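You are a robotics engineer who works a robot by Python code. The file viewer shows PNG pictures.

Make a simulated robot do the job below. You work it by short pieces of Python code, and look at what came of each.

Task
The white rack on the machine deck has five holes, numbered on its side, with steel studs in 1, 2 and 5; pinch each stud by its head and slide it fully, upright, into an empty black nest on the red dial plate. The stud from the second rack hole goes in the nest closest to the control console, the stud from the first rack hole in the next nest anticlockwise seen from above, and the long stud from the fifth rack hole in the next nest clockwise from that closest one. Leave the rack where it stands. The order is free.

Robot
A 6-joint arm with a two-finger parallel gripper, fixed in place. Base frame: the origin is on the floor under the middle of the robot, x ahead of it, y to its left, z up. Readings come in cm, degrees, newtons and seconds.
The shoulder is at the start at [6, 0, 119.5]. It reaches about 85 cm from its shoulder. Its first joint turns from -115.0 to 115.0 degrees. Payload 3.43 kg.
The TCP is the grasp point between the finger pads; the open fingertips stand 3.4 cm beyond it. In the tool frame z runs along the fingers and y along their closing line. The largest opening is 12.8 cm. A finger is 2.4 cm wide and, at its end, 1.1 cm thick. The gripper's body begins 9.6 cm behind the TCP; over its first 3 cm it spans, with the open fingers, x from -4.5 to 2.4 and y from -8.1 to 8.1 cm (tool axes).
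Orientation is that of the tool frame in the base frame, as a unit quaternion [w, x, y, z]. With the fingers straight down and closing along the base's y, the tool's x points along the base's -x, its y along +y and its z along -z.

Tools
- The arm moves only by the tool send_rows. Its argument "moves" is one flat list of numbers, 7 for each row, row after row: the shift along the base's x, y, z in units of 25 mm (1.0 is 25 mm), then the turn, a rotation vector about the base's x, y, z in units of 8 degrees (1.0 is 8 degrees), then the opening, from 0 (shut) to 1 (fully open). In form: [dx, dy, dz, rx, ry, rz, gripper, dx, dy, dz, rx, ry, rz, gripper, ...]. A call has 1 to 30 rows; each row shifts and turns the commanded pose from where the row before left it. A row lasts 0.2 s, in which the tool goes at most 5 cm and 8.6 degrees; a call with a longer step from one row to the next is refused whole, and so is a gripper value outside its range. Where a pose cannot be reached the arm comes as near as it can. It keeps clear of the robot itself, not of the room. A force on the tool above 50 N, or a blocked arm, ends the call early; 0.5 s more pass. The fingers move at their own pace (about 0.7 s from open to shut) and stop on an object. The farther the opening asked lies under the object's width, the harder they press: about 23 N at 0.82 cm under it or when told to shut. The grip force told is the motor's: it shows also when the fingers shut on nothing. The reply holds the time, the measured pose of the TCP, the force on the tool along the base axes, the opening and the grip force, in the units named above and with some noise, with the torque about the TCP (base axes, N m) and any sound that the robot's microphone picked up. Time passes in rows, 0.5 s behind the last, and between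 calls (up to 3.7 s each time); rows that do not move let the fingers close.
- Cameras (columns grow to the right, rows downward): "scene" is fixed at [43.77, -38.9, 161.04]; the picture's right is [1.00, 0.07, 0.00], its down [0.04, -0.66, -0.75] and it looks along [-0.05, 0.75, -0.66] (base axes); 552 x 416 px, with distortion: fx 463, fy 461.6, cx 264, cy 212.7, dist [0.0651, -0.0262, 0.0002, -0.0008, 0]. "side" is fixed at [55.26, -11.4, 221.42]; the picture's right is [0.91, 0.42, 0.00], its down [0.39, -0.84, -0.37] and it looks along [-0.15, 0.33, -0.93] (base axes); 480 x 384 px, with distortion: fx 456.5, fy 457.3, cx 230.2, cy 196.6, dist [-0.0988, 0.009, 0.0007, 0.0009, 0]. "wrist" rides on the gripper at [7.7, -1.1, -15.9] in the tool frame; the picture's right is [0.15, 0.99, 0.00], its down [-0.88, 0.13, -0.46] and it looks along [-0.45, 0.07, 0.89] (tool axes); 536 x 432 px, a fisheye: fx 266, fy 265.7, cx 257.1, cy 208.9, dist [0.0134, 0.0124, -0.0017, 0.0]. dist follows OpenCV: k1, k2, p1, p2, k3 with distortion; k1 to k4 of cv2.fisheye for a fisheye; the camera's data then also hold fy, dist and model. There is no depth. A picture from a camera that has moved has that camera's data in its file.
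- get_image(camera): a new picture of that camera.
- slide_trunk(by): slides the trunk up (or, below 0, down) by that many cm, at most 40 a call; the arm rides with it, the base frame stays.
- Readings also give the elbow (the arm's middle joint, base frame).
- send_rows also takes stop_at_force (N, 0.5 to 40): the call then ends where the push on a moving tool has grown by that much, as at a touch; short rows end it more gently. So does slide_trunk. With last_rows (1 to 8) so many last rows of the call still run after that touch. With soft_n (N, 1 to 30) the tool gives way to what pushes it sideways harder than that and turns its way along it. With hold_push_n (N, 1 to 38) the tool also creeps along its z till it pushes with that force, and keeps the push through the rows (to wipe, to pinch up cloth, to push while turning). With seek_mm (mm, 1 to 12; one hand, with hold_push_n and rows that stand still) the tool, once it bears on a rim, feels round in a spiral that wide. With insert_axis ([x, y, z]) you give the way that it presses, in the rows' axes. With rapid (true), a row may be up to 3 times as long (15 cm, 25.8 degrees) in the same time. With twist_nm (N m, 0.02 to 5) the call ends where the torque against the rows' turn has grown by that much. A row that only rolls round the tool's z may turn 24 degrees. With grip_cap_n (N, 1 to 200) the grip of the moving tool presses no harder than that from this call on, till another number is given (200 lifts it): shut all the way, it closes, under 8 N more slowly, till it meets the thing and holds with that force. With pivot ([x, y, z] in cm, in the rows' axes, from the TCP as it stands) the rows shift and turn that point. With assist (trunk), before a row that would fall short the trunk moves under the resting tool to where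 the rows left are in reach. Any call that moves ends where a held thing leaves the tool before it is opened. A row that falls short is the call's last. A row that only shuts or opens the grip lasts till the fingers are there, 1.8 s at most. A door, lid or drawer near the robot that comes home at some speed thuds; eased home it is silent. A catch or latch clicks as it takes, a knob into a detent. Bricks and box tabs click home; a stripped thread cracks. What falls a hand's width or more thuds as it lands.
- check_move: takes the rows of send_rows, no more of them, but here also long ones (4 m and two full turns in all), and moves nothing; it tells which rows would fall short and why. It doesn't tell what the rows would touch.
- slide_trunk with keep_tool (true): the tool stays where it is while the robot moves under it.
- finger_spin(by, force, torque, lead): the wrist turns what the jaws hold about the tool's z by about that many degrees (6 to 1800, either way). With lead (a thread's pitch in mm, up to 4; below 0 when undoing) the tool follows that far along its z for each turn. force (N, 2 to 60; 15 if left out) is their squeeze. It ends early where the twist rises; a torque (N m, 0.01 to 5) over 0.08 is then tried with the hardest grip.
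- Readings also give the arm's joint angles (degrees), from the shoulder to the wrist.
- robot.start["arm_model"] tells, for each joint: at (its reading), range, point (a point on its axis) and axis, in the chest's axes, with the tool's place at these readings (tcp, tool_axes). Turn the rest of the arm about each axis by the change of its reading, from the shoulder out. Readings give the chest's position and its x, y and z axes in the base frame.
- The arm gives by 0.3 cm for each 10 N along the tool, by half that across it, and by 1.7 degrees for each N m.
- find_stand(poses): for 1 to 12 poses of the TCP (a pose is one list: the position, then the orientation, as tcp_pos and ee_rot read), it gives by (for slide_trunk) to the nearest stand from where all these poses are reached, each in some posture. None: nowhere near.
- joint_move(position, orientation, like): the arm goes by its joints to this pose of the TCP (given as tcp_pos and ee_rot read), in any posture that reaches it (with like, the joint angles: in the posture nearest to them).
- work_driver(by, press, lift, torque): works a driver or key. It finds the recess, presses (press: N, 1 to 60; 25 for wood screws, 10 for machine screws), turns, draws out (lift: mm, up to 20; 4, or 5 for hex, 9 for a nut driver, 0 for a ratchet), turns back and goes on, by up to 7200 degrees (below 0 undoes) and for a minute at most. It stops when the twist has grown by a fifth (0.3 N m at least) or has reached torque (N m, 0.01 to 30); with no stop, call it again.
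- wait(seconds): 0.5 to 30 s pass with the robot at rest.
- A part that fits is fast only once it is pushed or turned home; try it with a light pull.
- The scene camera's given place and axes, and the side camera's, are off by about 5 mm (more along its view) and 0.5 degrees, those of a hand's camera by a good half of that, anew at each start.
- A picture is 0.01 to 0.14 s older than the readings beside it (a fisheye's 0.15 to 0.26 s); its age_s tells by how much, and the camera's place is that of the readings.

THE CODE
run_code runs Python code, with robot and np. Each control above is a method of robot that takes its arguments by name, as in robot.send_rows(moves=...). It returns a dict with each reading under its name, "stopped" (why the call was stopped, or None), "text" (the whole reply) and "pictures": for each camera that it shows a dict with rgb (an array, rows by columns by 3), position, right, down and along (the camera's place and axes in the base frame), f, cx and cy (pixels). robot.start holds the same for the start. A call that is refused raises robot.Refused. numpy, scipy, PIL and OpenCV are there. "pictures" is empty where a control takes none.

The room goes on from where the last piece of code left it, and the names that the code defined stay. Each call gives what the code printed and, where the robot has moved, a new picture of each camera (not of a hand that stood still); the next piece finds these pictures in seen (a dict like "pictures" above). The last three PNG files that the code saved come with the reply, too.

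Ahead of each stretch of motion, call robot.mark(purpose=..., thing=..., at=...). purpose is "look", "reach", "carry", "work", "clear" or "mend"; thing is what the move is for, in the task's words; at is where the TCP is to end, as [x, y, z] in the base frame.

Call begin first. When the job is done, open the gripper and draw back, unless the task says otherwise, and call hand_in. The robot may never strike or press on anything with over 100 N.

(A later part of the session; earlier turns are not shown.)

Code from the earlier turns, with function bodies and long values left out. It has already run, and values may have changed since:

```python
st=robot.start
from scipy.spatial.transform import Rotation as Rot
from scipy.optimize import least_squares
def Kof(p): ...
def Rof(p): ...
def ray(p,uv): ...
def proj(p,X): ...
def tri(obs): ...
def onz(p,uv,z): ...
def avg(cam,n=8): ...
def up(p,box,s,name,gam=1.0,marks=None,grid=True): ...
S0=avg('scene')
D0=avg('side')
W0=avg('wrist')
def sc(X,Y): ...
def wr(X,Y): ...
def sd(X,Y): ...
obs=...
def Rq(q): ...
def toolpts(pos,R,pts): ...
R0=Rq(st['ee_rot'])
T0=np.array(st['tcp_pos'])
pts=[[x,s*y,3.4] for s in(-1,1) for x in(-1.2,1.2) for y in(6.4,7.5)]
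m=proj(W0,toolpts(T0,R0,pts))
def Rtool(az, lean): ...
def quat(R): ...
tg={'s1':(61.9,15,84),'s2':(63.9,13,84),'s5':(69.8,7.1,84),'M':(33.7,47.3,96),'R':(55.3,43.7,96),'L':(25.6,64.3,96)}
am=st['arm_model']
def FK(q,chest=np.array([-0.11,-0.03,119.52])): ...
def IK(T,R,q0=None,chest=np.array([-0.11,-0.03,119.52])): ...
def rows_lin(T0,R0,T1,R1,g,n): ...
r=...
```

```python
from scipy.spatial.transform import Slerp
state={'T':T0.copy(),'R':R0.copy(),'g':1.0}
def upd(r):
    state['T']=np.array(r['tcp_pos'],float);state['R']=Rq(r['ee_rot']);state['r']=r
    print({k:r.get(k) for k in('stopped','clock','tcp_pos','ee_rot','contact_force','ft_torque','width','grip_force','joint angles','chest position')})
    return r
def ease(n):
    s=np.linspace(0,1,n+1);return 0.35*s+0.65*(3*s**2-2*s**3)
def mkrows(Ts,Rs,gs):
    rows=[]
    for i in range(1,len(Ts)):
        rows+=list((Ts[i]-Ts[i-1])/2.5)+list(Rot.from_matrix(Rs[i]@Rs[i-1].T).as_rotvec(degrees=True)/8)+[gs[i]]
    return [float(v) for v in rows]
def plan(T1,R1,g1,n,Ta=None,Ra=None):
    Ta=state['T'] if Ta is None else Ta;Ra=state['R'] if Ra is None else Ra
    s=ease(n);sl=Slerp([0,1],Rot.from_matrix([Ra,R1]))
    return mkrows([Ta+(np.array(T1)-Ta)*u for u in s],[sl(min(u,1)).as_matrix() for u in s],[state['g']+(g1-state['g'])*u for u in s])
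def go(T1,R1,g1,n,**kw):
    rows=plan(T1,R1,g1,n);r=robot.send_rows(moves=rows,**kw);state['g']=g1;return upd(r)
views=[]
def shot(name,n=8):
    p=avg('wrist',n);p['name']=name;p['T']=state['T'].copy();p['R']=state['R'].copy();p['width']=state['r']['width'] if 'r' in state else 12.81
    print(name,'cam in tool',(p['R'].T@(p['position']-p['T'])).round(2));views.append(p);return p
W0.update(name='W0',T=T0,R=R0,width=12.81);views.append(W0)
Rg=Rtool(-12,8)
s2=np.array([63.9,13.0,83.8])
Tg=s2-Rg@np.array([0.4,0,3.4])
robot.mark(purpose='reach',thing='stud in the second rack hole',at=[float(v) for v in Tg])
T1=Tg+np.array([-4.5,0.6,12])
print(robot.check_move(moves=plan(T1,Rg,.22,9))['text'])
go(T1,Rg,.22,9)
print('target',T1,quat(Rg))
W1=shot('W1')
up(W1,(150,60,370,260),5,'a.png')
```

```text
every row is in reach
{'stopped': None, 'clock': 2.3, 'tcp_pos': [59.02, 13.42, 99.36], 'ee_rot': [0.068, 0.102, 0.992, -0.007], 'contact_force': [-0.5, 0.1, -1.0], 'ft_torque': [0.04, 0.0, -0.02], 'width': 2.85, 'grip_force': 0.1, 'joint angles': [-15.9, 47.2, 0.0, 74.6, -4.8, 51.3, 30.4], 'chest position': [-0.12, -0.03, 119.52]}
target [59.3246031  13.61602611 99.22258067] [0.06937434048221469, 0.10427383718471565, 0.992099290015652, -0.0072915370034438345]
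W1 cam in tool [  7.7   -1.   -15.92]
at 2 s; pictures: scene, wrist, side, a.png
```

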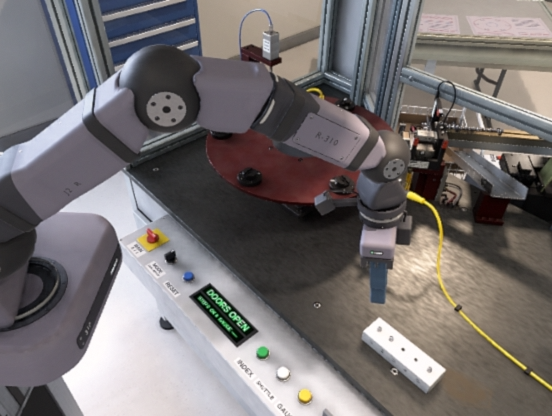

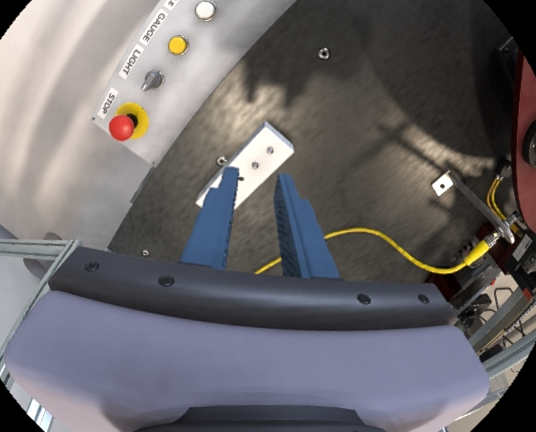

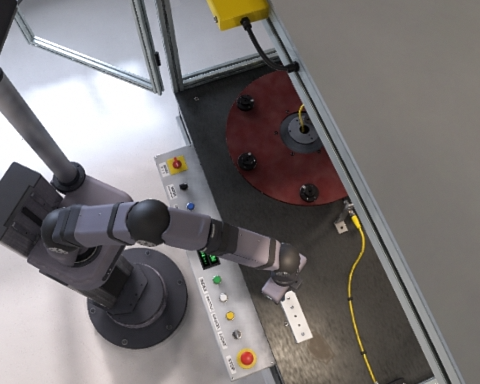

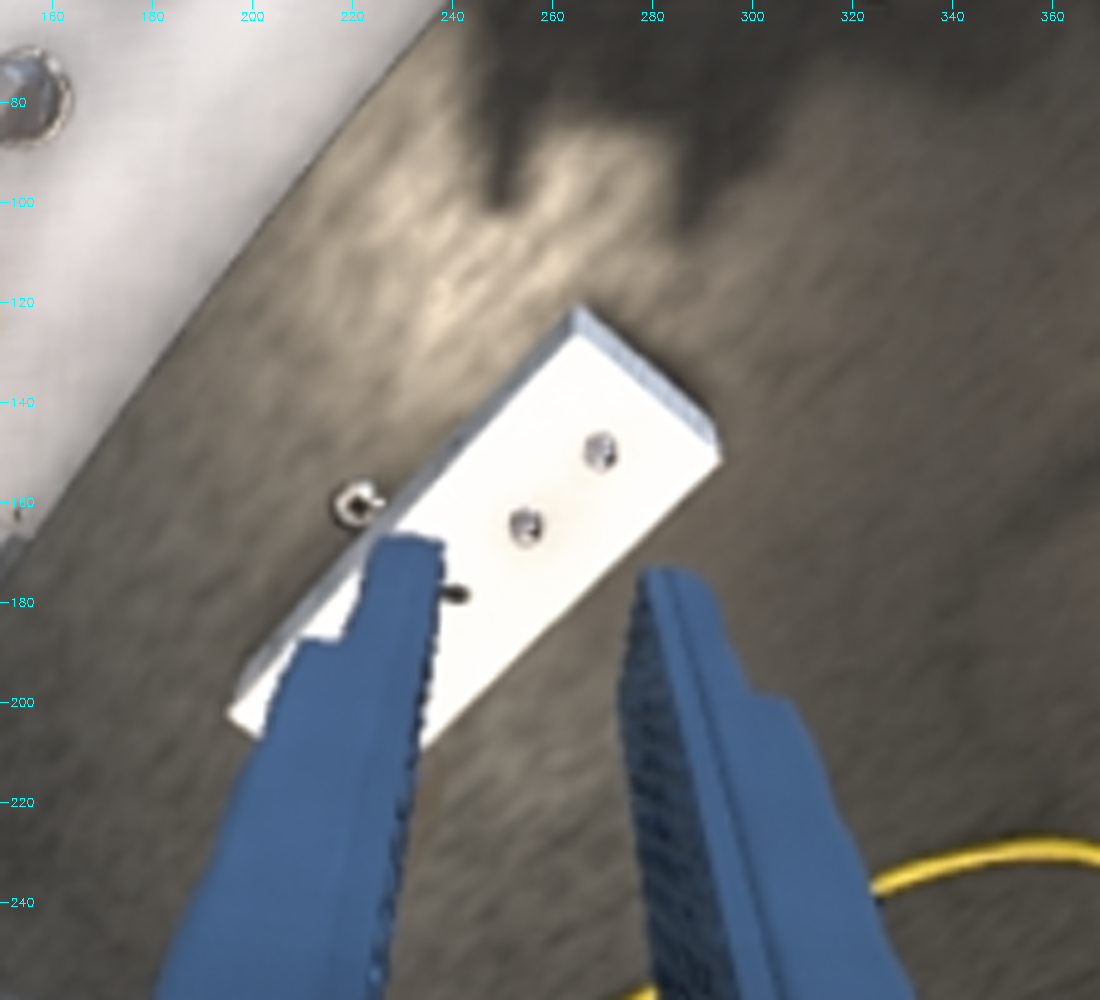

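```python
for i in range(4):
    p=robot.get_image(camera='wrist')['pictures']['wrist'];print(p['position'],p['along'],p['right'])
print(W0['position'],W0['along'],W0['right'],W0['down'])
print(seen['wrist']['position'])
print(FK(state['r']['joint angles'])[0])
up(W1,(190,110,300,215),10,'a.png')
up(W1,(90,0,340,180),5,'b.png')
up(W1,(420,150,536,280),8,'c.png')
```

```text
[ 49.22  14.44 114.08] [ 0.5696 -0.0514 -0.8203] [ 0.0584  0.9981 -0.022 ]
[ 49.22  14.44 114.08] [ 0.5696 -0.0514 -0.8203] [ 0.0584  0.9981 -0.022 ]
[ 49.22  14.44 114.08] [ 0.5696 -0.0514 -0.8203] [ 0.0584  0.9981 -0.022 ]
[ 49.22  14.44 114.08] [ 0.5696 -0.0514 -0.8203] [ 0.0584  0.9981 -0.022 ]
[ 33.61  14.46 132.77] [ 0.4512  0.0661 -0.89  ] [-1.462e-01  9.892e-01 -6.000e-04] [0.8804 0.1303 0.456 ]
[ 49.22  14.44 114.08]
[59.05996776 13.40925753 99.281897  ]
at 2 s; pictures: a.png, b.png, c.png
```

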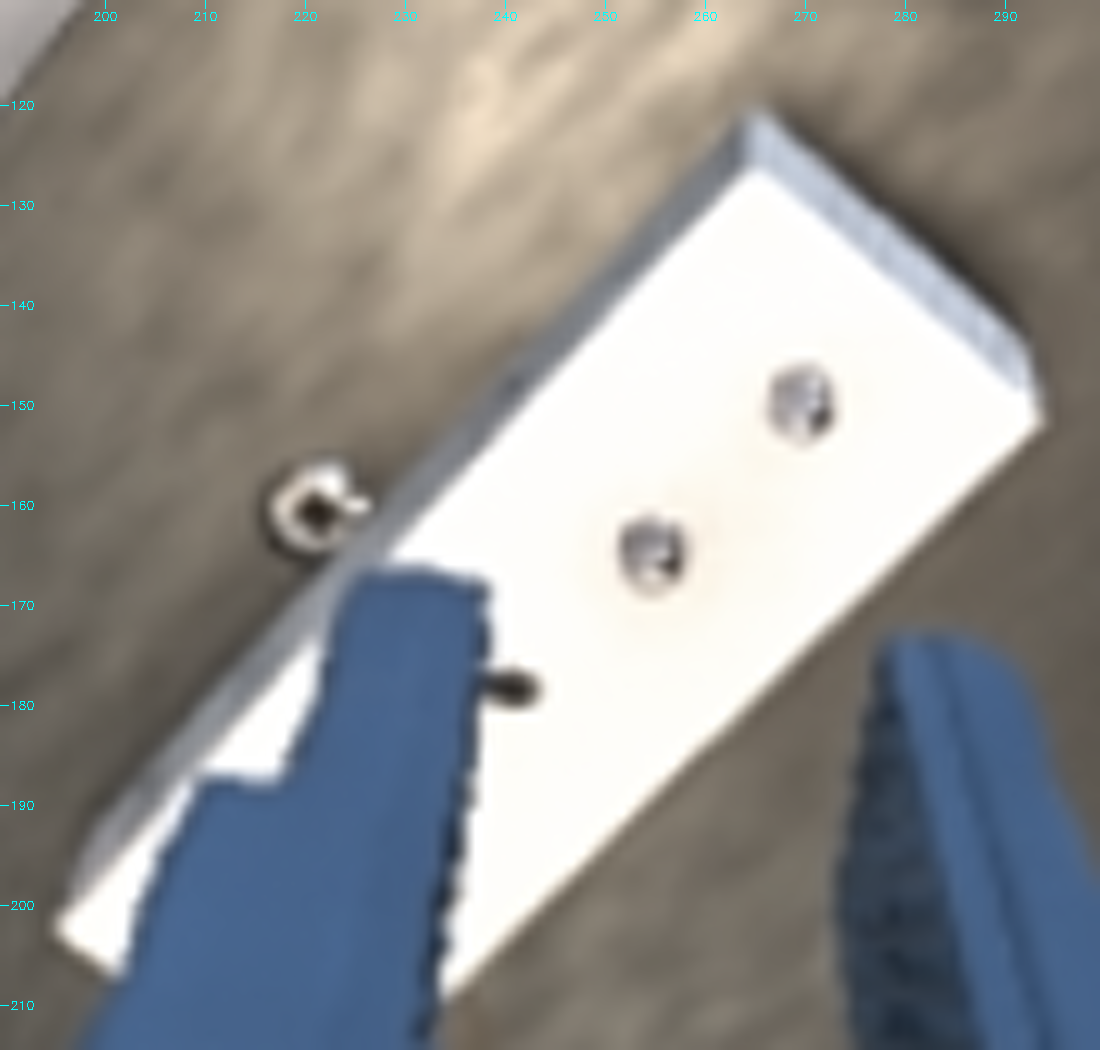

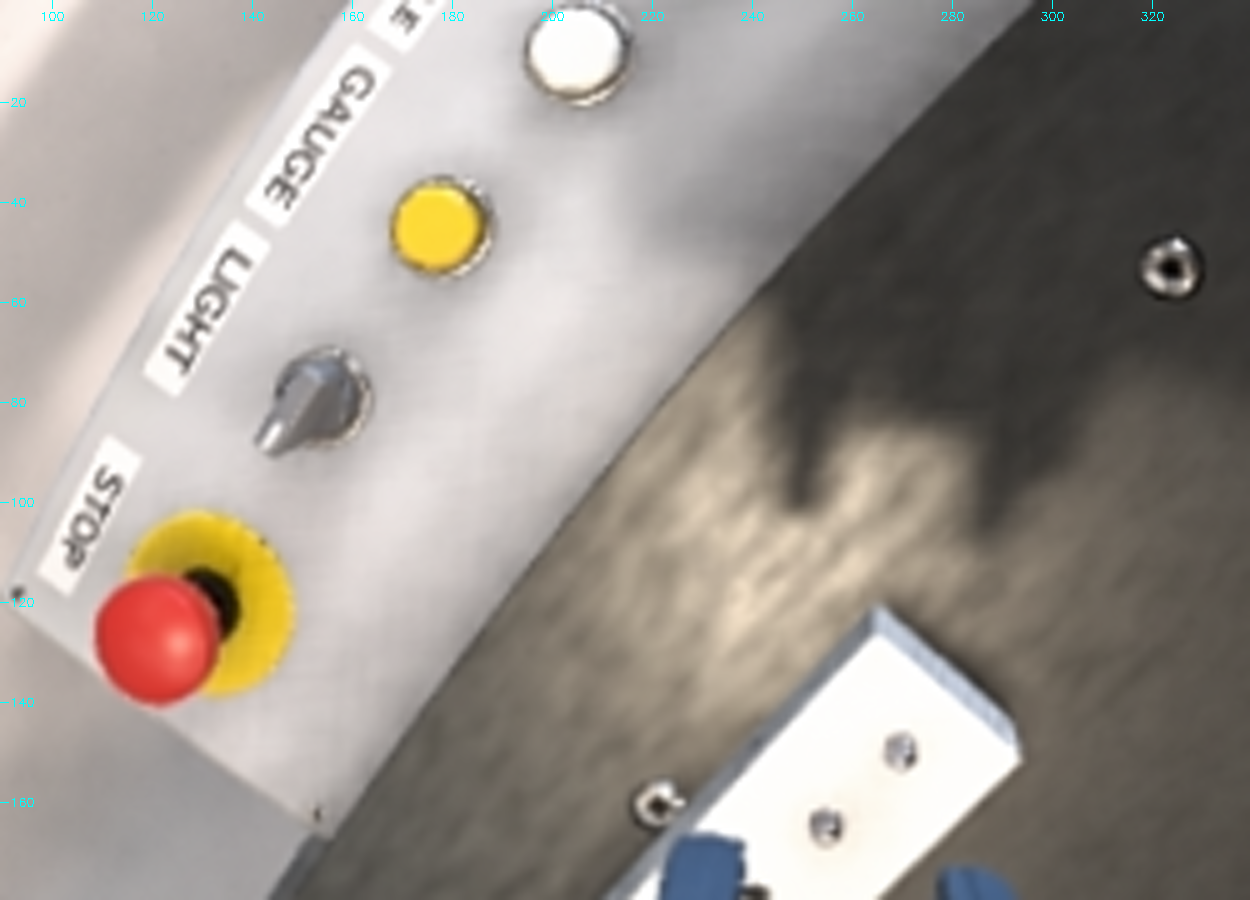

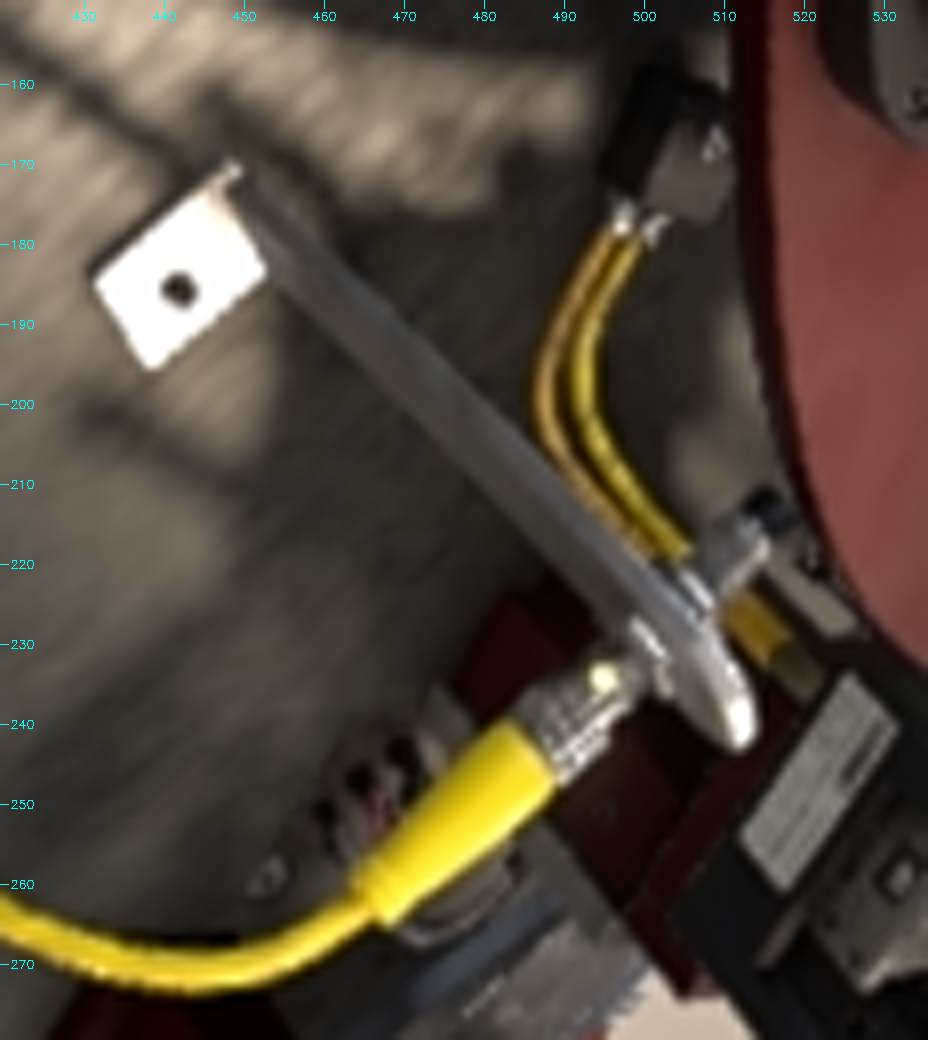

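```python
Cm=np.array([7.72,-1.1,-15.9]);Rm=Rof(W0)@R0   # rows: camera axes in tool frame
def toolpose(p):
    R=Rof(p).T@Rm;return np.array(p['position'])-R@Cm,R
for p in views: p['T'],p['R']=toolpose(p);print(p['T'],quat(p['R']))
def blob(p,uv,r=3.0,sign=-1,ch=None,it=4):
    im=p['f32'].mean(2) if ch is None else ch(p['f32'])
    u,v=uv
    for _ in range(it):
        x0,y0=int(round(u))-int(r)-3,int(round(v))-int(r)-3;n=2*int(r)+7
        x0=max(x0,0);y0=max(y0,0)
        sub=im[y0:y0+n,x0:x0+n];yy,xx=np.mgrid[y0:y0+sub.shape[0],x0:x0+sub.shape[1]]
        d=np.hypot(xx-u,yy-v);ring=(d>r-.5)&(d<r+1)
        w=sign*(sub-np.median(sub[ring]));w=np.clip(w-0.25*w[d<r].max(),0,None)*np.clip(r+.5-d,0,1)
        u,v=(w*xx).sum()/w.sum(),(w*yy).sum()/w.sum()
    return (round(float(u),2),round(float(v),2))
yel=lambda a:(a[...,0]+a[...,1])/2-a[...,2]
grn=lambda a:a[...,1]-(a[...,0]+a[...,2])/2
S0['name']='S0';D0['name']='D0'
O={}
def add(k,p,uv,w=1.): O.setdefault(k,{})[p['name']]=(tuple(uv),w)
for k in('h3','h4'):
    for p,uv in obs[k]: add(k,p,blob(p,uv,3))
add('h3',W1,(240.7,178.4),.5)
for k in('s1','s2','s5'):
    for p,uv in obs[k]: add(k,p,uv,.6)
add('s1',W1,(269.6,149.9),.8);add('s2',W1,(254.7,165.0),.8)
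for k in('cA','cB','cC','cD'):
    for p,uv in obs[k]: add(k,p,uv,.3)
add('cA',W1,(294,151.6),.4);add('cB',W1,(265.2,126.4),.4);add('cC',W1,(194.7,202.6),.4)
add('bolt',S0,blob(S0,obs['bolt'][0][1],2),.7);add('bolt',W0,blob(W0,obs['bolt'][1][1],1.8),.7);add('bolt',W1,blob(W1,(221.2,160.6),2.8))
add('bolt2',S0,blob(S0,(317.3,305),1.8),.5);add('bolt2',W0,blob(W0,(280.5,168),1.8),.7);add('bolt2',W1,blob(W1,(323.7,53),3))
add('foot',S0,blob(S0,(393.3,235),2.5));add('foot',W0,blob(W0,(349.5,253),2.5));add('foot',W1,blob(W1,(441.7,185.7),3.5));add('foot',D0,blob(D0,(341.3,227.3),2.5))
add('yel',S0,blob(S0,(305,396),9,1,yel));add('yel',W0,blob(W0,(195,142),8,1,yel));add('yel',W1,blob(W1,(177,45),12,1,yel));add('yel',D0,blob(D0,(229.5,315.5),6,1,yel))
add('grn',S0,blob(S0,(262.5,352.5),8,1,grn));add('grn',W0,blob(W0,(239,106),8,1,grn));add('grn',D0,blob(D0,(216.5,280),6,1,grn))
add('scr',W0,blob(W0,(127.7,169),2));add('scr',W1,blob(W1,(93,118.3),2.2))
add('nM',W0,blob(W0,(447.7,131.9),2.5));add('nM',D0,blob(D0,(246.8,159.2),2))
add('hubA',W0,blob(W0,(481.5,167.5),3),.4);add('hubA',D0,blob(D0,(275.6,132.4),2.5),.4)
add('hubB',W0,blob(W0,(452.7,198.8),3),.4);add('hubB',D0,blob(D0,(291.7,153.6),2.5),.4);add('hubB',S0,blob(S0,(299.6,159.3),3),.4)
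add('hubC',W0,blob(W0,(452.7,233.6),3),.4);add('hubC',D0,blob(D0,(318.6,151),2.5),.4);add('hubC',S0,blob(S0,(329.4,150.3),3),.4)
add('hubD',W0,blob(W0,(471.5,222.8),2),.7);add('hubD',D0,blob(D0,(311.3,138),2),.7);add('hubD',S0,blob(S0,(314.6,139.4),2),.7)
add('hubE',W0,blob(W0,(484.5,191),2),.7);add('hubE',D0,blob(D0,(289.7,130.7),2),.7)
for k in O: print(k,{n:v[0] for n,v in O[k].items()})
cal=np.zeros(18)
def corr(p,c=None):
    c=cal if c is None else c
    i={'W':0,'S':6,'D':12}[p['name'][0]]
    R=Rof(p);q=dict(p);q['position']=np.array(p['position'])+R.T@c[i:i+3]
    R2=Rot.from_rotvec(np.radians(c[i+3:i+6])).as_matrix()@R
    q['right'],q['down'],q['along']=R2;return q
extra=[]
def BA(show=True):
    global cal,PT,COV
    V={p['name']:p for p in views+[S0,D0]};ks=[k for k in O if len(O[k])>=2]
    X0=[tri([(corr(V[n]),uv) for n,(uv,w) in O[k].items()])[0] for k in ks]
    sig=np.array([.25,.25,.35,.3,.3,.3]+[.5,.5,.8,.5,.5,.5]*2)
    def f(x,det=False):
        c=x[:18];X=x[18:].reshape(-1,3);res=[c/sig];dd={}
        for n,p in V.items():
            ii=[i for i,k in enumerate(ks) if n in O[k]]
            if not ii: continue
            e=proj(corr(p,c),X[ii])-np.array([O[ks[i]][n][0] for i in ii])
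            for j,i in enumerate(ii): dd.setdefault(ks[i],{})[n]=e[j].round(2).tolist()
            res.append((e*np.array([O[ks[i]][n][1] for i in ii])[:,None]/.2).ravel())
        for ex in extra: res.append(np.ravel(ex(c,dict(zip(ks,X)))))
        return dd if det else np.concatenate(res)
    s=least_squares(f,np.r_[cal,np.ravel(X0)],loss='soft_l1',f_scale=2)
    cal=s.x[:18];PT=dict(zip(ks,s.x[18:].reshape(-1,3)));COV=np.linalg.inv(s.jac.T@s.jac);sdv=np.sqrt(np.diag(COV))
    print('cal',cal.round(2),'sd',sdv[:6].round(2),'cost',round(s.cost,1),len(s.fun))
    if show:
        dd=f(s.x,True)
        for i,k in enumerate(ks):
            if show is True or k in show: print(k,PT[k].round(2),sdv[18+3*i:21+3*i].round(2),dd[k])
BA()
```

```text
[ 41.33  15.56 116.87] [0.0, 0.0, 1.0, 0.0]
[59.04857809 13.51025876 99.37785614] [0.06782225463500469, 0.10138994246864229, 0.9925024502287673, -0.007688148822929293]
h3 {'S0': (402.61, 349.02), 'W0': (218.52, 231.07), 'D0': (295.04, 315.64), 'W1': (240.7, 178.4)}
h4 {'S0': (415.35, 359.25), 'W0': (209.41, 237.37), 'D0': (298.71, 324.64)}
s1 {'S0': (379.0, 328.5), 'W0': (238.16666666666669, 218.27777777777777), 'D0': (287.92857142857144, 297.64285714285717), 'W1': (269.6, 149.9)}
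s2 {'S0': (390.625, 338.125), 'W0': (228.05555555555554, 225.16666666666666), 'D0': (291.5, 306.7142857142857), 'W1': (254.7, 165.0)}
s5 {'S0': (429.0, 369.125), 'W0': (200.27777777777777, 243.83333333333334), 'D0': (302.42857142857144, 333.57142857142856)}
cA {'S0': (378.875, 316.625), 'W0': (252.38888888888889, 221.27777777777777), 'D0': (293.14285714285717, 289.07142857142856), 'W1': (294, 151.6)}
cB {'S0': (362.75, 331.0), 'W0': (237.94444444444446, 205.16666666666666), 'D0': (277.64285714285717, 295.2142857142857), 'W1': (265.2, 126.4)}
cC {'S0': (429.25, 386.0), 'W0': (187.61111111111111, 239.83333333333334), 'D0': (297.0, 342.92857142857144), 'W1': (194.7, 202.6)}
cD {'S0': (445.75, 369.25), 'W0': (201.83333333333334, 254.61111111111111), 'D0': (312.64285714285717, 336.92857142857144)}
bolt {'S0': (394.09, 370.71), 'W0': (208.33, 217.38), 'W1': (221.36, 160.98)}
bolt2 {'S0': (316.62, 304.82), 'W0': (280.76, 167.83), 'W1': (323.8, 53.17)}
foot {'S0': (393.48, 235.43), 'W0': (348.98, 252.51), 'W1': (441.96, 185.72), 'D0': (341.37, 227.19)}
yel {'S0': (304.6, 395.17), 'W0': (194.53, 141.42), 'W1': (176.75, 45.05), 'D0': (229.68, 315.26)}
grn {'S0': (262.11, 351.35), 'W0': (238.64, 106.41), 'D0': (216.57, 279.19)}
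scr {'W0': (127.66, 169.29), 'W1': (92.97, 118.23)}
nM {'W0': (447.77, 131.91), 'D0': (246.66, 159.21)}
hubA {'W0': (482.17, 167.8), 'D0': (275.92, 132.23)}
hubB {'W0': (453.08, 199.5), 'D0': (291.94, 153.87), 'S0': (299.57, 159.33)}
hubC {'W0': (452.55, 233.91), 'D0': (318.66, 150.7), 'S0': (329.8, 150.12)}
hubD {'W0': (471.49, 222.9), 'D0': (311.39, 137.95), 'S0': (314.77, 139.53)}
hubE {'W0': (484.42, 190.92), 'D0': (287.37, 132.49)}
cal [-0.03  0.1   0.08  0.34  0.02  0.05 -0.16  0.15 -0.53  0.58  0.29  0.18
  0.01  0.09 -0.91  0.36  0.18  0.24] sd [0.23 0.23 0.29 0.13 0.13 0.21] cost 13.4 152
h3 [66.22 10.5  82.82] [0.26 0.23 0.34] {'W0': [0.04, 0.03], 'W1': [-0.05, -0.05], 'S0': [-0.02, -0.01], 'D0': [0.0, 0.05]}
h4 [68.22  8.54 82.84] [0.26 0.23 0.35] {'W0': [-0.01, -0.02], 'S0': [0.01, -0.01], 'D0': [0.01, -0.0]}
s1 [62.2  14.51 83.04] [0.27 0.24 0.36] {'W0': [0.11, 0.21], 'W1': [-0.01, 0.04], 'S0': [-0.35, 0.13], 'D0': [0.07, 0.07]}
s2 [64.21 12.51 83.06] [0.26 0.24 0.35] {'W0': [0.13, 0.09], 'W1': [-0.06, 0.01], 'S0': [-0.09, 0.09], 'D0': [0.08, -0.13]}
s5 [70.21  6.55 83.14] [0.26 0.23 0.35] {'W0': [0.03, 0.1], 'S0': [-0.1, 0.04], 'D0': [0.04, 0.06]}
cA [62.67 17.62 82.7 ] [0.29 0.25 0.41] {'W0': [-0.09, 0.12], 'W1': [0.03, -0.1], 'S0': [0.07, -0.08], 'D0': [0.06, 0.18]}
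cB [59.2  14.08 82.59] [0.27 0.25 0.4 ] {'W0': [0.06, -0.2], 'W1': [-0.14, -0.12], 'S0': [0.26, -0.19], 'D0': [0.56, -0.16]}
cC [69.76  3.46 82.89] [0.26 0.23 0.35] {'W0': [-0.03, 0.05], 'W1': [-0.03, -0.1], 'S0': [0.22, -0.06], 'D0': [-0.05, -0.12]}
cD [73.34  6.95 82.93] [0.29 0.25 0.41] {'W0': [-0.1, -0.35], 'S0': [0.2, -0.18], 'D0': [0.0, 0.02]}
bolt [64.82  7.63 79.87] [0.26 0.23 0.35] {'W0': [0.03, 0.18], 'W1': [-0.04, -0.16], 'S0': [0.27, -0.08]}
bolt2 [50.49 21.72 79.89] [0.28 0.27 0.41] {'W0': [-0.67, -0.62], 'W1': [0.12, 0.07], 'S0': [0.2, -0.23]}
foot [69.34 43.23 80.78] [0.34 0.31 0.4 ] {'W0': [0.08, -0.09], 'W1': [-0.05, 0.09], 'S0': [-0.03, -0.02], 'D0': [-0.03, 0.02]}
yel [48.13  2.89 77.15] [0.25 0.24 0.36] {'W0': [0.07, 0.16], 'W1': [-0.01, -0.06], 'S0': [-0.03, 0.03], 'D0': [-0.04, 0.06]}
grn [39.5  11.4  77.14] [0.27 0.26 0.38] {'W0': [-0.02, 0.09], 'S0': [-0.04, 0.04], 'D0': [-0.03, -0.11]}
scr [ 56.59 -13.55  76.61] [0.22 0.25 0.37] {'W0': [0.04, -0.04], 'W1': [-0.02, 0.03]}
nM [34.1  45.02 96.87] [0.32 0.38 0.49] {'W0': [0.02, -0.02], 'D0': [0.03, 0.04]}
hubA [38.17 58.64 94.68] [0.36 0.51 0.58] {'W0': [-0.05, 0.04], 'D0': [-0.06, -0.07]}
hubB [45.63 53.55 95.11] [0.35 0.42 0.49] {'W0': [-0.19, -0.1], 'S0': [0.3, -0.14], 'D0': [-0.25, -0.27]}
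hubC [52.98 58.12 94.97] [0.36 0.43 0.48] {'W0': [0.14, 0.05], 'S0': [-0.24, 0.05], 'D0': [0.25, 0.26]}
hubD [49.24 60.6  96.31] [0.36 0.4  0.45] {'W0': [0.08, 0.01], 'S0': [0.07, 0.07], 'D0': [-0.05, 0.02]}
hubE [41.82 58.47 97.59] [0.35 0.42 0.47] {'W0': [-0.05, 0.03], 'D0': [-0.05, -0.07]}
at 2 s; pictures: none, as the robot has not moved
```

```python
def sync():
    p=robot.get_image(camera='wrist')['pictures']['wrist'];state['T'],state['R']=toolpose(p);return p
def azlean(R):
    z=R[:,2];y=R[:,1]
    return np.degrees([np.arctan2(-y[0],y[1]),np.arcsin(-R[2,0]),np.arcsin(y[2])]).round(2)
def shot(name,n=8):
    p=avg('wrist',n);p['name']=name;p['T'],p['R']=toolpose(p);p['width']=state['r']['width']
    state['T'],state['R']=p['T'].copy(),p['R'].copy()
    print(name,'T',p['T'].round(2),'az,lean,roll',azlean(p['R']));views.append(p);return p
sync()
s2=np.array([64.2,12.5,82.85])
Tg=s2-Rg@np.array([0.4,0,3.4])
robot.mark(purpose='reach',thing='stud in the second rack hole',at=[float(v) for v in Tg])
T2=Tg+np.array([-0.5,0.1,3.0])
go(T2,Rg,.22,7)
print('target',T2)
W2=shot('W2')
up(W2,(190,95,320,235),8,'a.png',marks=proj(corr(W2),[PT[k] for k in('s1','s2','h3','h4','s5','cA','cB','cC','cD','bolt')]))
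```

```text
{'stopped': None, 'clock': 4.1, 'tcp_pos': [63.7, 12.71, 89.05], 'ee_rot': [0.071, 0.106, 0.992, -0.008], 'contact_force': [-0.6, 0.1, 0.1], 'ft_torque': [0.01, 0.01, 0.02], 'width': 2.85, 'grip_force': 0.0, 'joint angles': [-14.0, 67.1, 0.0, 56.8, -4.8, 48.9, 29.2], 'chest position': [-0.1, -0.03, 119.52]}
target [63.6246031  12.61602611 89.27258067]
W2 T [63.61 12.74 89.1 ] az,lean,roll [-12.27   8.11   0.1 ]
at 4 s; pictures: scene, wrist, side, a.png
```

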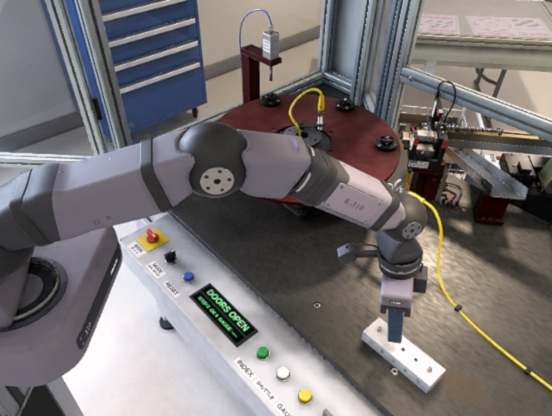

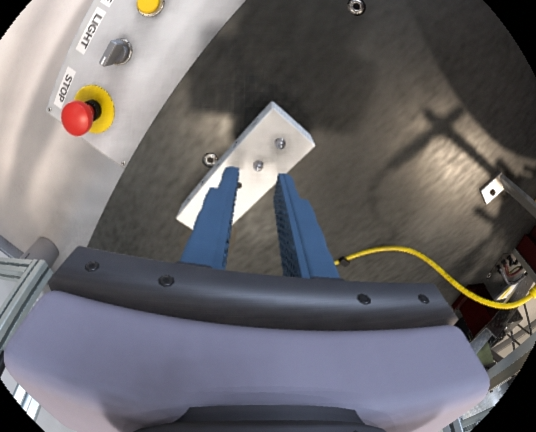

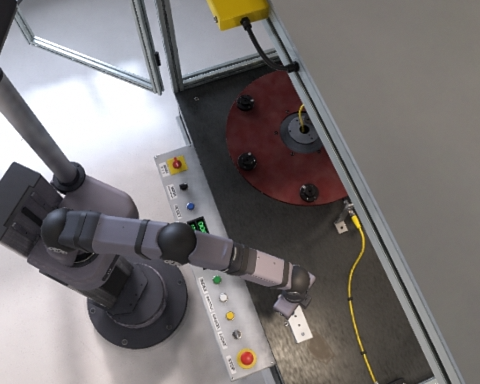

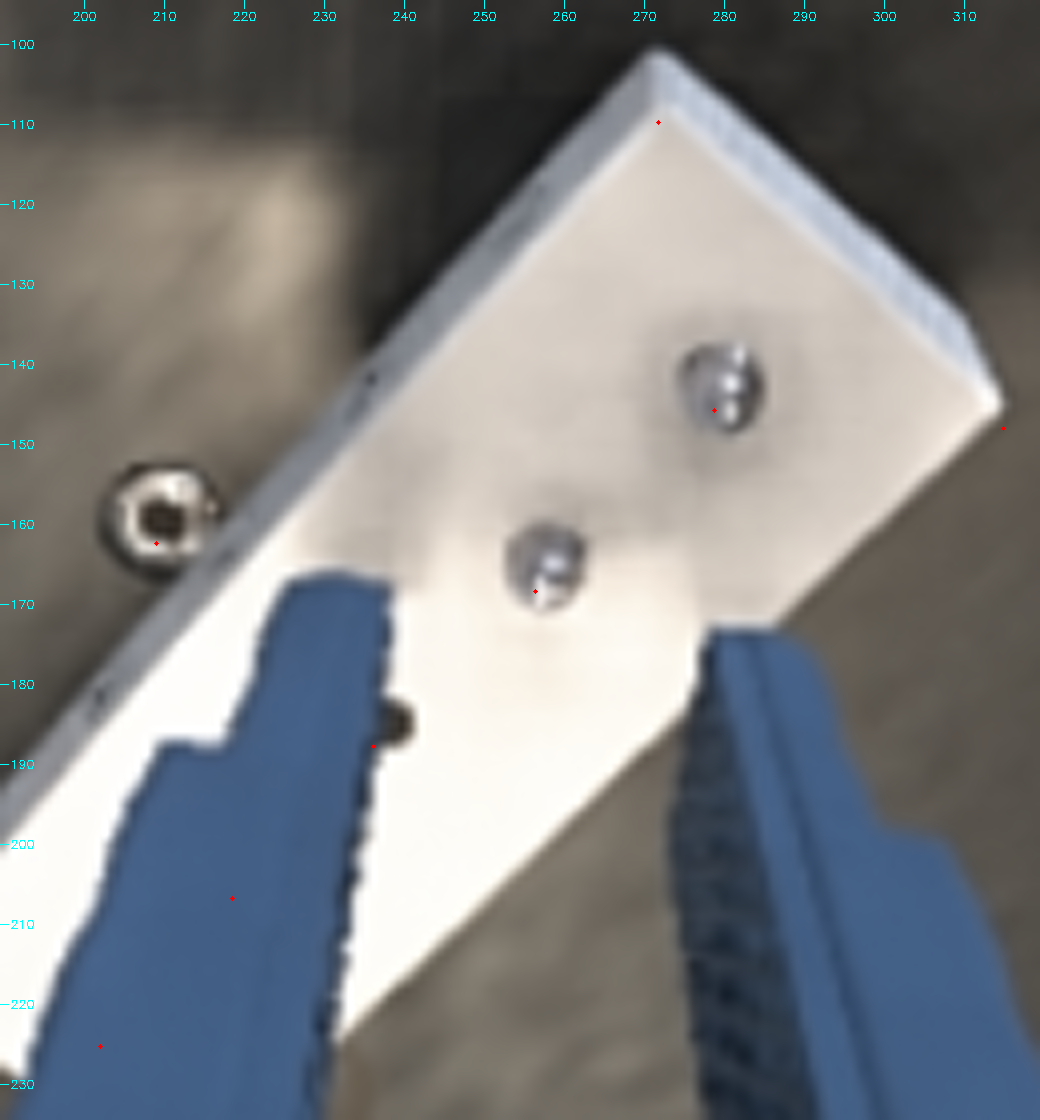

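```python
add('s1',W2,(279.6,142.9),.8);add('s2',W2,(257.7,165.3),.8)
add('bolt',W2,blob(W2,(209.6,159.5),4));add('bolt2',W2,blob(W2,(356.5,6),3.5),.5)
add('foot',W2,blob(W2,(493,192),4));add('scr',W2,blob(W2,(50,109.5),2.5))
add('scr2',W2,blob(W2,(123,163),2.2),.6);add('scr2',W1,blob(W1,(153,162.3),2),.6)
add('cA',W2,(315.4,145.4),.4);add('cB',W2,(272,107.5),.3);add('h3',W2,(238.2,184.7),.4)
print({k:O[k]['W2'] for k in O if 'W2' in O[k]})
BA()
up(W2,(240,125,300,185),16,'a.png')
up(W2,(30,80,150,180),8,'b.png')
S2=avg('scene');S2['name']='S2'
up(S2,(355,300,455,400),10,'c.png')
```

```text
{'h3': ((238.2, 184.7), 0.4), 's1': ((279.6, 142.9), 0.8), 's2': ((257.7, 165.3), 0.8), 'cA': ((315.4, 145.4), 0.4), 'cB': ((272, 107.5), 0.3), 'bolt': ((210.11, 159.63), 1.0), 'bolt2': ((356.01, 5.95), 0.5), 'foot': ((492.18, 191.87), 1.0), 'scr': ((48.82, 109.18), 1.0), 'scr2': ((122.81, 163.44), 0.6)}
cal [-0.63 -0.   -1.23 -0.57 -0.53  0.48 -0.31  0.13 -1.71  0.33  1.06  0.12
 -0.08  0.04 -2.11  0.16  0.78  0.57] sd [0.31 0.23 0.35 0.1  0.09 0.2 ] cost 58.0 174
h3 [64.96 10.32 83.26] [0.25 0.32 0.35] {'W0': [0.12, 0.12], 'W1': [0.21, -0.77], 'W2': [-0.68, 0.22], 'S0': [0.02, -0.01], 'D0': [0.04, 0.02]}
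h4 [66.98  8.35 83.25] [0.25 0.32 0.35] {'W0': [0.0, 0.03], 'S0': [-0.01, 0.02], 'D0': [-0.01, -0.02]}
s1 [60.89 14.28 83.6 ] [0.26 0.33 0.36] {'W0': [0.09, 0.37], 'W1': [-0.04, -0.45], 'W2': [0.02, 0.22], 'S0': [-0.26, 0.09], 'D0': [0.09, 0.1]}
s2 [62.93 12.31 83.55] [0.26 0.32 0.35] {'W0': [0.17, 0.2], 'W1': [0.09, -0.62], 'W2': [-0.11, 0.26], 'S0': [-0.03, 0.07], 'D0': [0.11, -0.13]}
s5 [68.99  6.38 83.52] [0.25 0.32 0.36] {'W0': [0.04, 0.16], 'S0': [-0.13, 0.07], 'D0': [0.03, 0.03]}
cA [61.33 17.41 83.24] [0.28 0.34 0.41] {'W0': [-0.05, 0.31], 'W1': [-0.04, -0.54], 'W2': [0.03, 0.18], 'S0': [0.17, -0.11], 'D0': [0.12, 0.19]}
cB [57.88 13.78 83.21] [0.27 0.33 0.4 ] {'W0': [-0.11, 0.0], 'W1': [-0.39, -0.4], 'W2': [0.35, 0.13], 'S0': [0.41, -0.19], 'D0': [0.56, -0.04]}
cC [68.59  3.26 83.37] [0.25 0.32 0.36] {'W0': [-0.22, 0.4], 'W1': [-0.04, -0.39], 'S0': [0.48, -0.23], 'D0': [0.01, -0.08]}
cD [72.14  6.82 83.25] [0.28 0.34 0.42] {'W0': [-0.08, -0.26], 'S0': [0.17, -0.12], 'D0': [-0.01, -0.02]}
bolt [63.52  7.41 80.32] [0.25 0.31 0.35] {'W0': [0.0, 0.19], 'W1': [0.07, -0.84], 'W2': [-0.06, 0.19], 'S0': [0.17, -0.02]}
bolt2 [49.02 21.45 80.5 ] [0.29 0.33 0.36] {'W0': [-0.4, -0.64], 'W1': [0.07, 0.11], 'W2': [0.05, -0.06], 'S0': [0.14, -0.21]}
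foot [67.75 43.19 81.34] [0.34 0.39 0.36] {'W0': [0.19, 0.33], 'W1': [-0.65, -0.17], 'W2': [0.08, 0.03], 'S0': [-0.05, -0.06], 'D0': [0.01, -0.11]}
yel [46.8   2.46 77.88] [0.25 0.3  0.36] {'W0': [-0.08, 0.21], 'W1': [0.1, -0.09], 'S0': [-0.02, 0.0], 'D0': [-0.13, 0.11]}
grn [38.07 10.93 77.94] [0.27 0.32 0.38] {'W0': [0.0, 0.16], 'S0': [-0.07, 0.05], 'D0': [-0.1, -0.09]}
scr [ 55.5  -14.05  76.93] [0.21 0.31 0.35] {'W0': [-0.11, -0.12], 'W1': [0.52, -0.25], 'W2': [-0.2, 0.26]}
nM [32.57 44.52 97.99] [0.35 0.4  0.48] {'W0': [0.05, -0.04], 'D0': [0.07, 0.09]}
hubA [36.48 58.2  95.77] [0.4  0.54 0.54] {'W0': [-0.07, 0.05], 'D0': [-0.08, -0.1]}
hubB [44.02 53.21 96.04] [0.37 0.46 0.47] {'W0': [-0.18, -0.14], 'S0': [0.33, -0.17], 'D0': [-0.23, -0.24]}
hubC [51.34 57.87 95.81] [0.38 0.47 0.45] {'W0': [0.2, 0.07], 'S0': [-0.26, 0.1], 'D0': [0.25, 0.29]}
hubD [47.57 60.31 97.22] [0.38 0.44 0.42] {'W0': [0.11, 0.01], 'S0': [0.06, 0.08], 'D0': [-0.04, 0.04]}
hubE [40.18 58.07 98.63] [0.38 0.45 0.44] {'W0': [-0.03, 0.02], 'D0': [-0.04, -0.05]}
scr2 [64.57 -4.89 76.75] [0.33 0.46 0.63] {'W1': [-0.03, -0.72], 'W2': [0.03, 0.45]}
at 4 s; pictures: a.png, b.png, c.png
```

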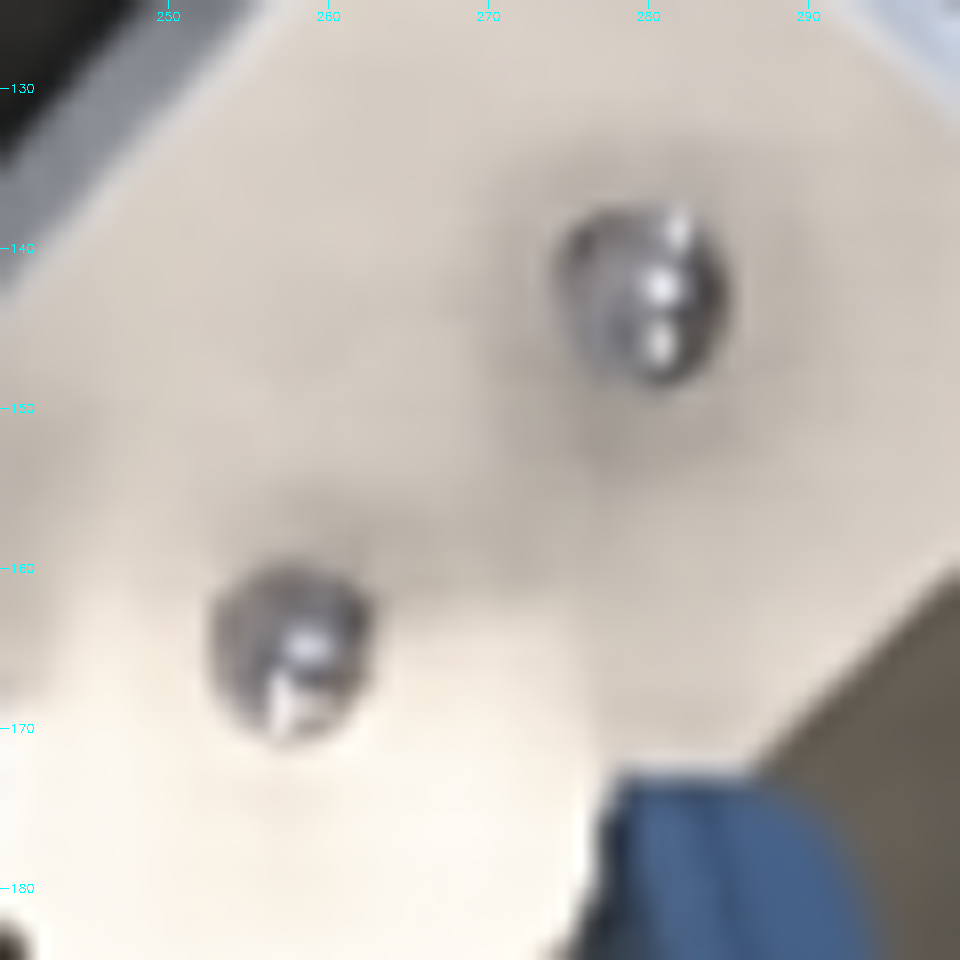

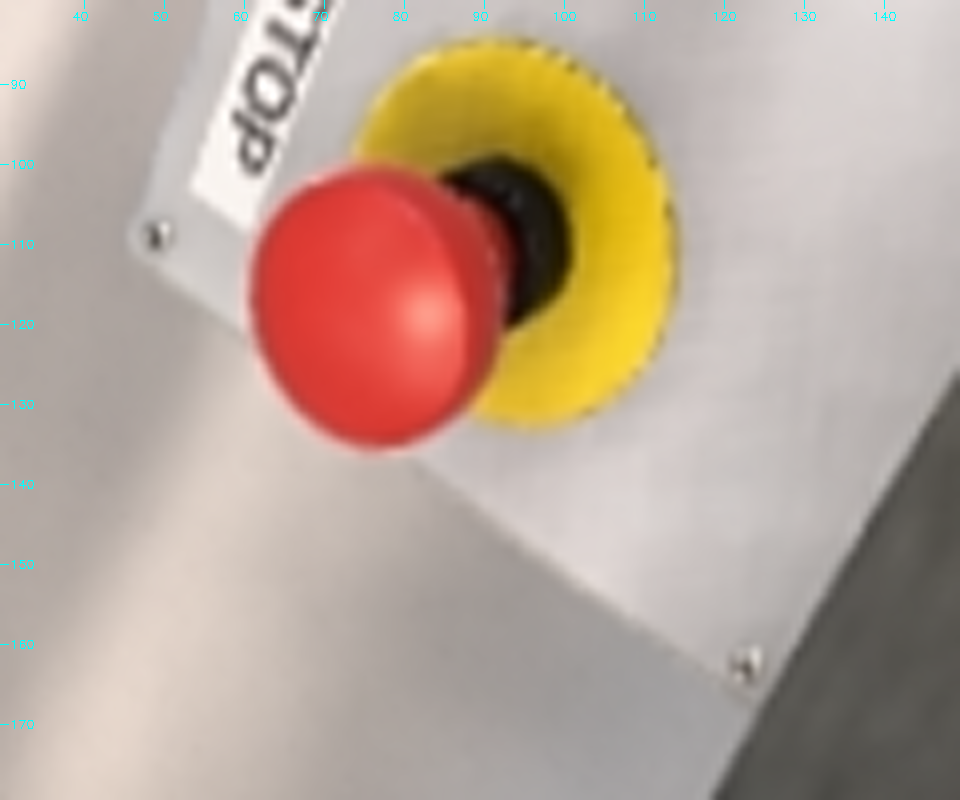

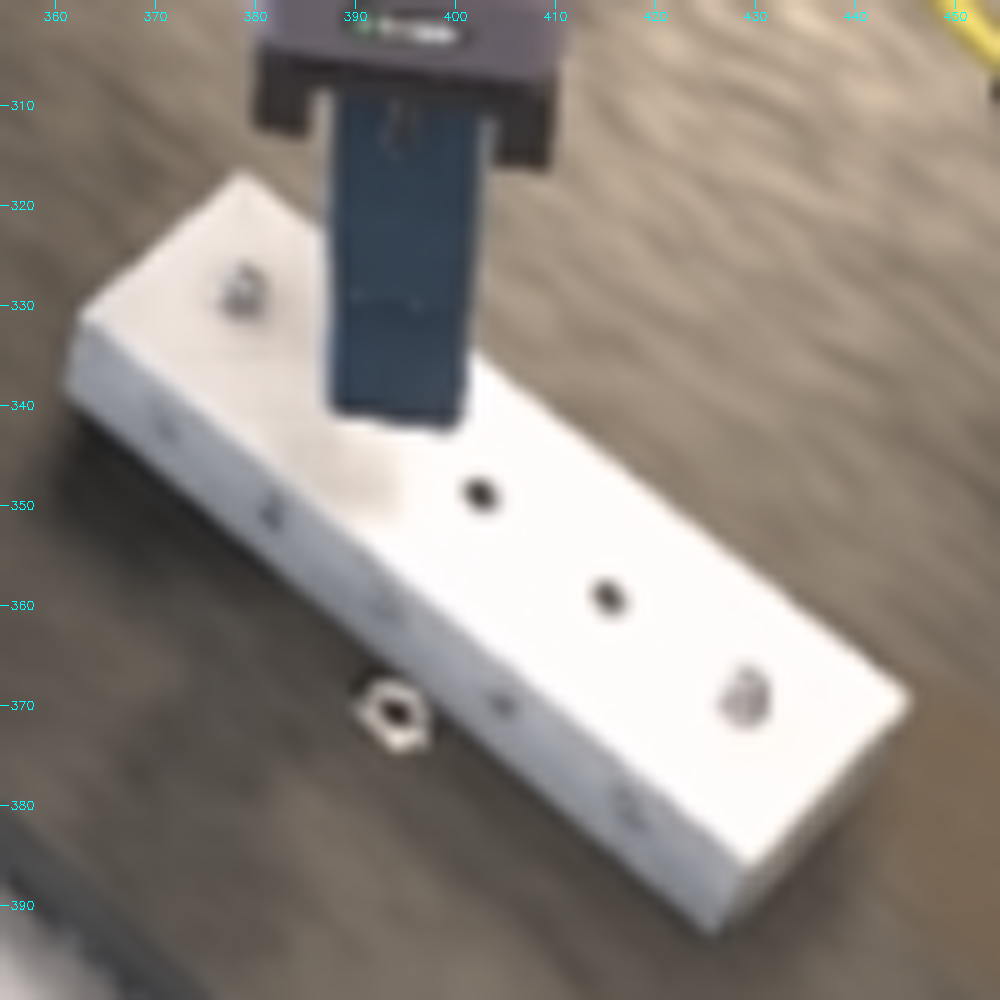

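```python
from scipy.ndimage import map_coordinates, gaussian_filter
def edgept(p,uv,nrm,L=3,ch=None):
    im=p['f32'];ch=ch or (lambda a:a[...,2]-a[...,0])
    a=ch(im);t=np.linspace(-L,L,8*L+1);nrm=np.array(nrm,float)/np.linalg.norm(nrm)
    pr=map_coordinates(a,[uv[1]+t*nrm[1],uv[0]+t*nrm[0]],order=3)
    g=np.abs(np.gradient(pr));g=np.clip(g-.4*g.max(),0,None);t0=(g*t).sum()/g.sum()
    return np.array(uv)+t0*nrm
lum=lambda a:a.mean(2)
for v in range(164,188,4): print('W0L',edgept(W0,(174.6,v),(1,0),ch=lum).round(2))
for v in range(186,208,4): print('W0R',edgept(W0,(337.3-(v-185)*.26,v),(1,0)).round(2))
for v in range(169,215,4): print('W1L',edgept(W1,(238.3-(v-169)*.13,v),(1,0),ch=lum).round(2),edgept(W2,(238.3-(v-169)*.13,v),(1,0),ch=lum).round(2))
for v in range(175,200,3): print('W1R',edgept(W1,(277.3-(v-174)*.19,v),(1,0)).round(2),edgept(W2,(277.3-(v-174)*.19,v),(1,0)).round(2))
for u in range(226,238,2): print('topL',edgept(W2,(u,166.5),(0,1),ch=lum).round(2))
for u in range(278,288,2): print('topR',edgept(W2,(u,173),(0,1),ch=lum).round(2))
for p,w in((W0,12.8),(W2,2.82)):
    pts=[[x,s*(w/2+.12),3.4] for s in(-1,1) for x in(1.2,0,-1.2)]
    print(proj(p,toolpts(p['T'],p['R'],pts)).round(2).tolist())
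up(W2,(215,158,300,228),13,'a.png',gam=.7)
```

```text
W0L [174.78 164.  ]
W0L [174.85 168.  ]
W0L [175.13 172.  ]
W0L [174.89 176.  ]
W0L [174.49 180.  ]
W0L [174.37 184.  ]
W0R [337.98 186.  ]
W0R [336.34 190.  ]
W0R [335.31 194.  ]
W0R [333.99 198.  ]
W0R [333.02 202.  ]
W0R [331.83 206.  ]
W1L [238.52 169.  ] [238.69 169.  ]
W1L [238.64 173.  ] [238.66 173.  ]
W1L [238.19 177.  ] [238.32 177.  ]
W1L [237.47 181.  ] [237.66 181.  ]
W1L [237.43 185.  ] [236.71 185.  ]
W1L [237.02 189.  ] [237.04 189.  ]
W1L [236.14 193.  ] [236.14 193.  ]
W1L [235.36 197.  ] [235.42 197.  ]
W1L [234.48 201.  ] [234.47 201.  ]
W1L [234.14 205.  ] [234.17 205.  ]
W1L [233.67 209.  ] [233.51 209.  ]
W1L [232.01 213.  ] [232.52 213.  ]
W1R [277.84 175.  ] [278.2 175. ]
W1R [277.76 178.  ] [278.09 178.  ]
W1R [276.6 181. ] [277.41 181.  ]
W1R [275.74 184.  ] [275.84 184.  ]
W1R [274.91 187.  ] [274.91 187.  ]
W1R [274.56 190.  ] [274.49 190.  ]
W1R [274.06 193.  ] [274.03 193.  ]
W1R [273.33 196.  ] [273.23 196.  ]
W1R [273.03 199.  ] [273.01 199.  ]
topL [226.   166.81]
topL [228.   166.38]
topL [230.   165.82]
topL [232.   165.78]
topL [234.   166.54]
topL [236.   166.84]
topR [278.   174.27]
topR [280.   172.97]
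topR [282.   172.98]
topR [284.   173.04]
topR [286.   172.81]
[[175.71, 160.31], [175.24, 174.69], [174.94, 188.5], [339.33, 183.16], [335.51, 196.57], [331.72, 209.44]]
[[239.17, 168.05], [237.31, 182.5], [235.58, 196.34], [278.7, 173.59], [275.99, 187.79], [273.37, 201.39]]
at 4 s; pictures: a.png
```

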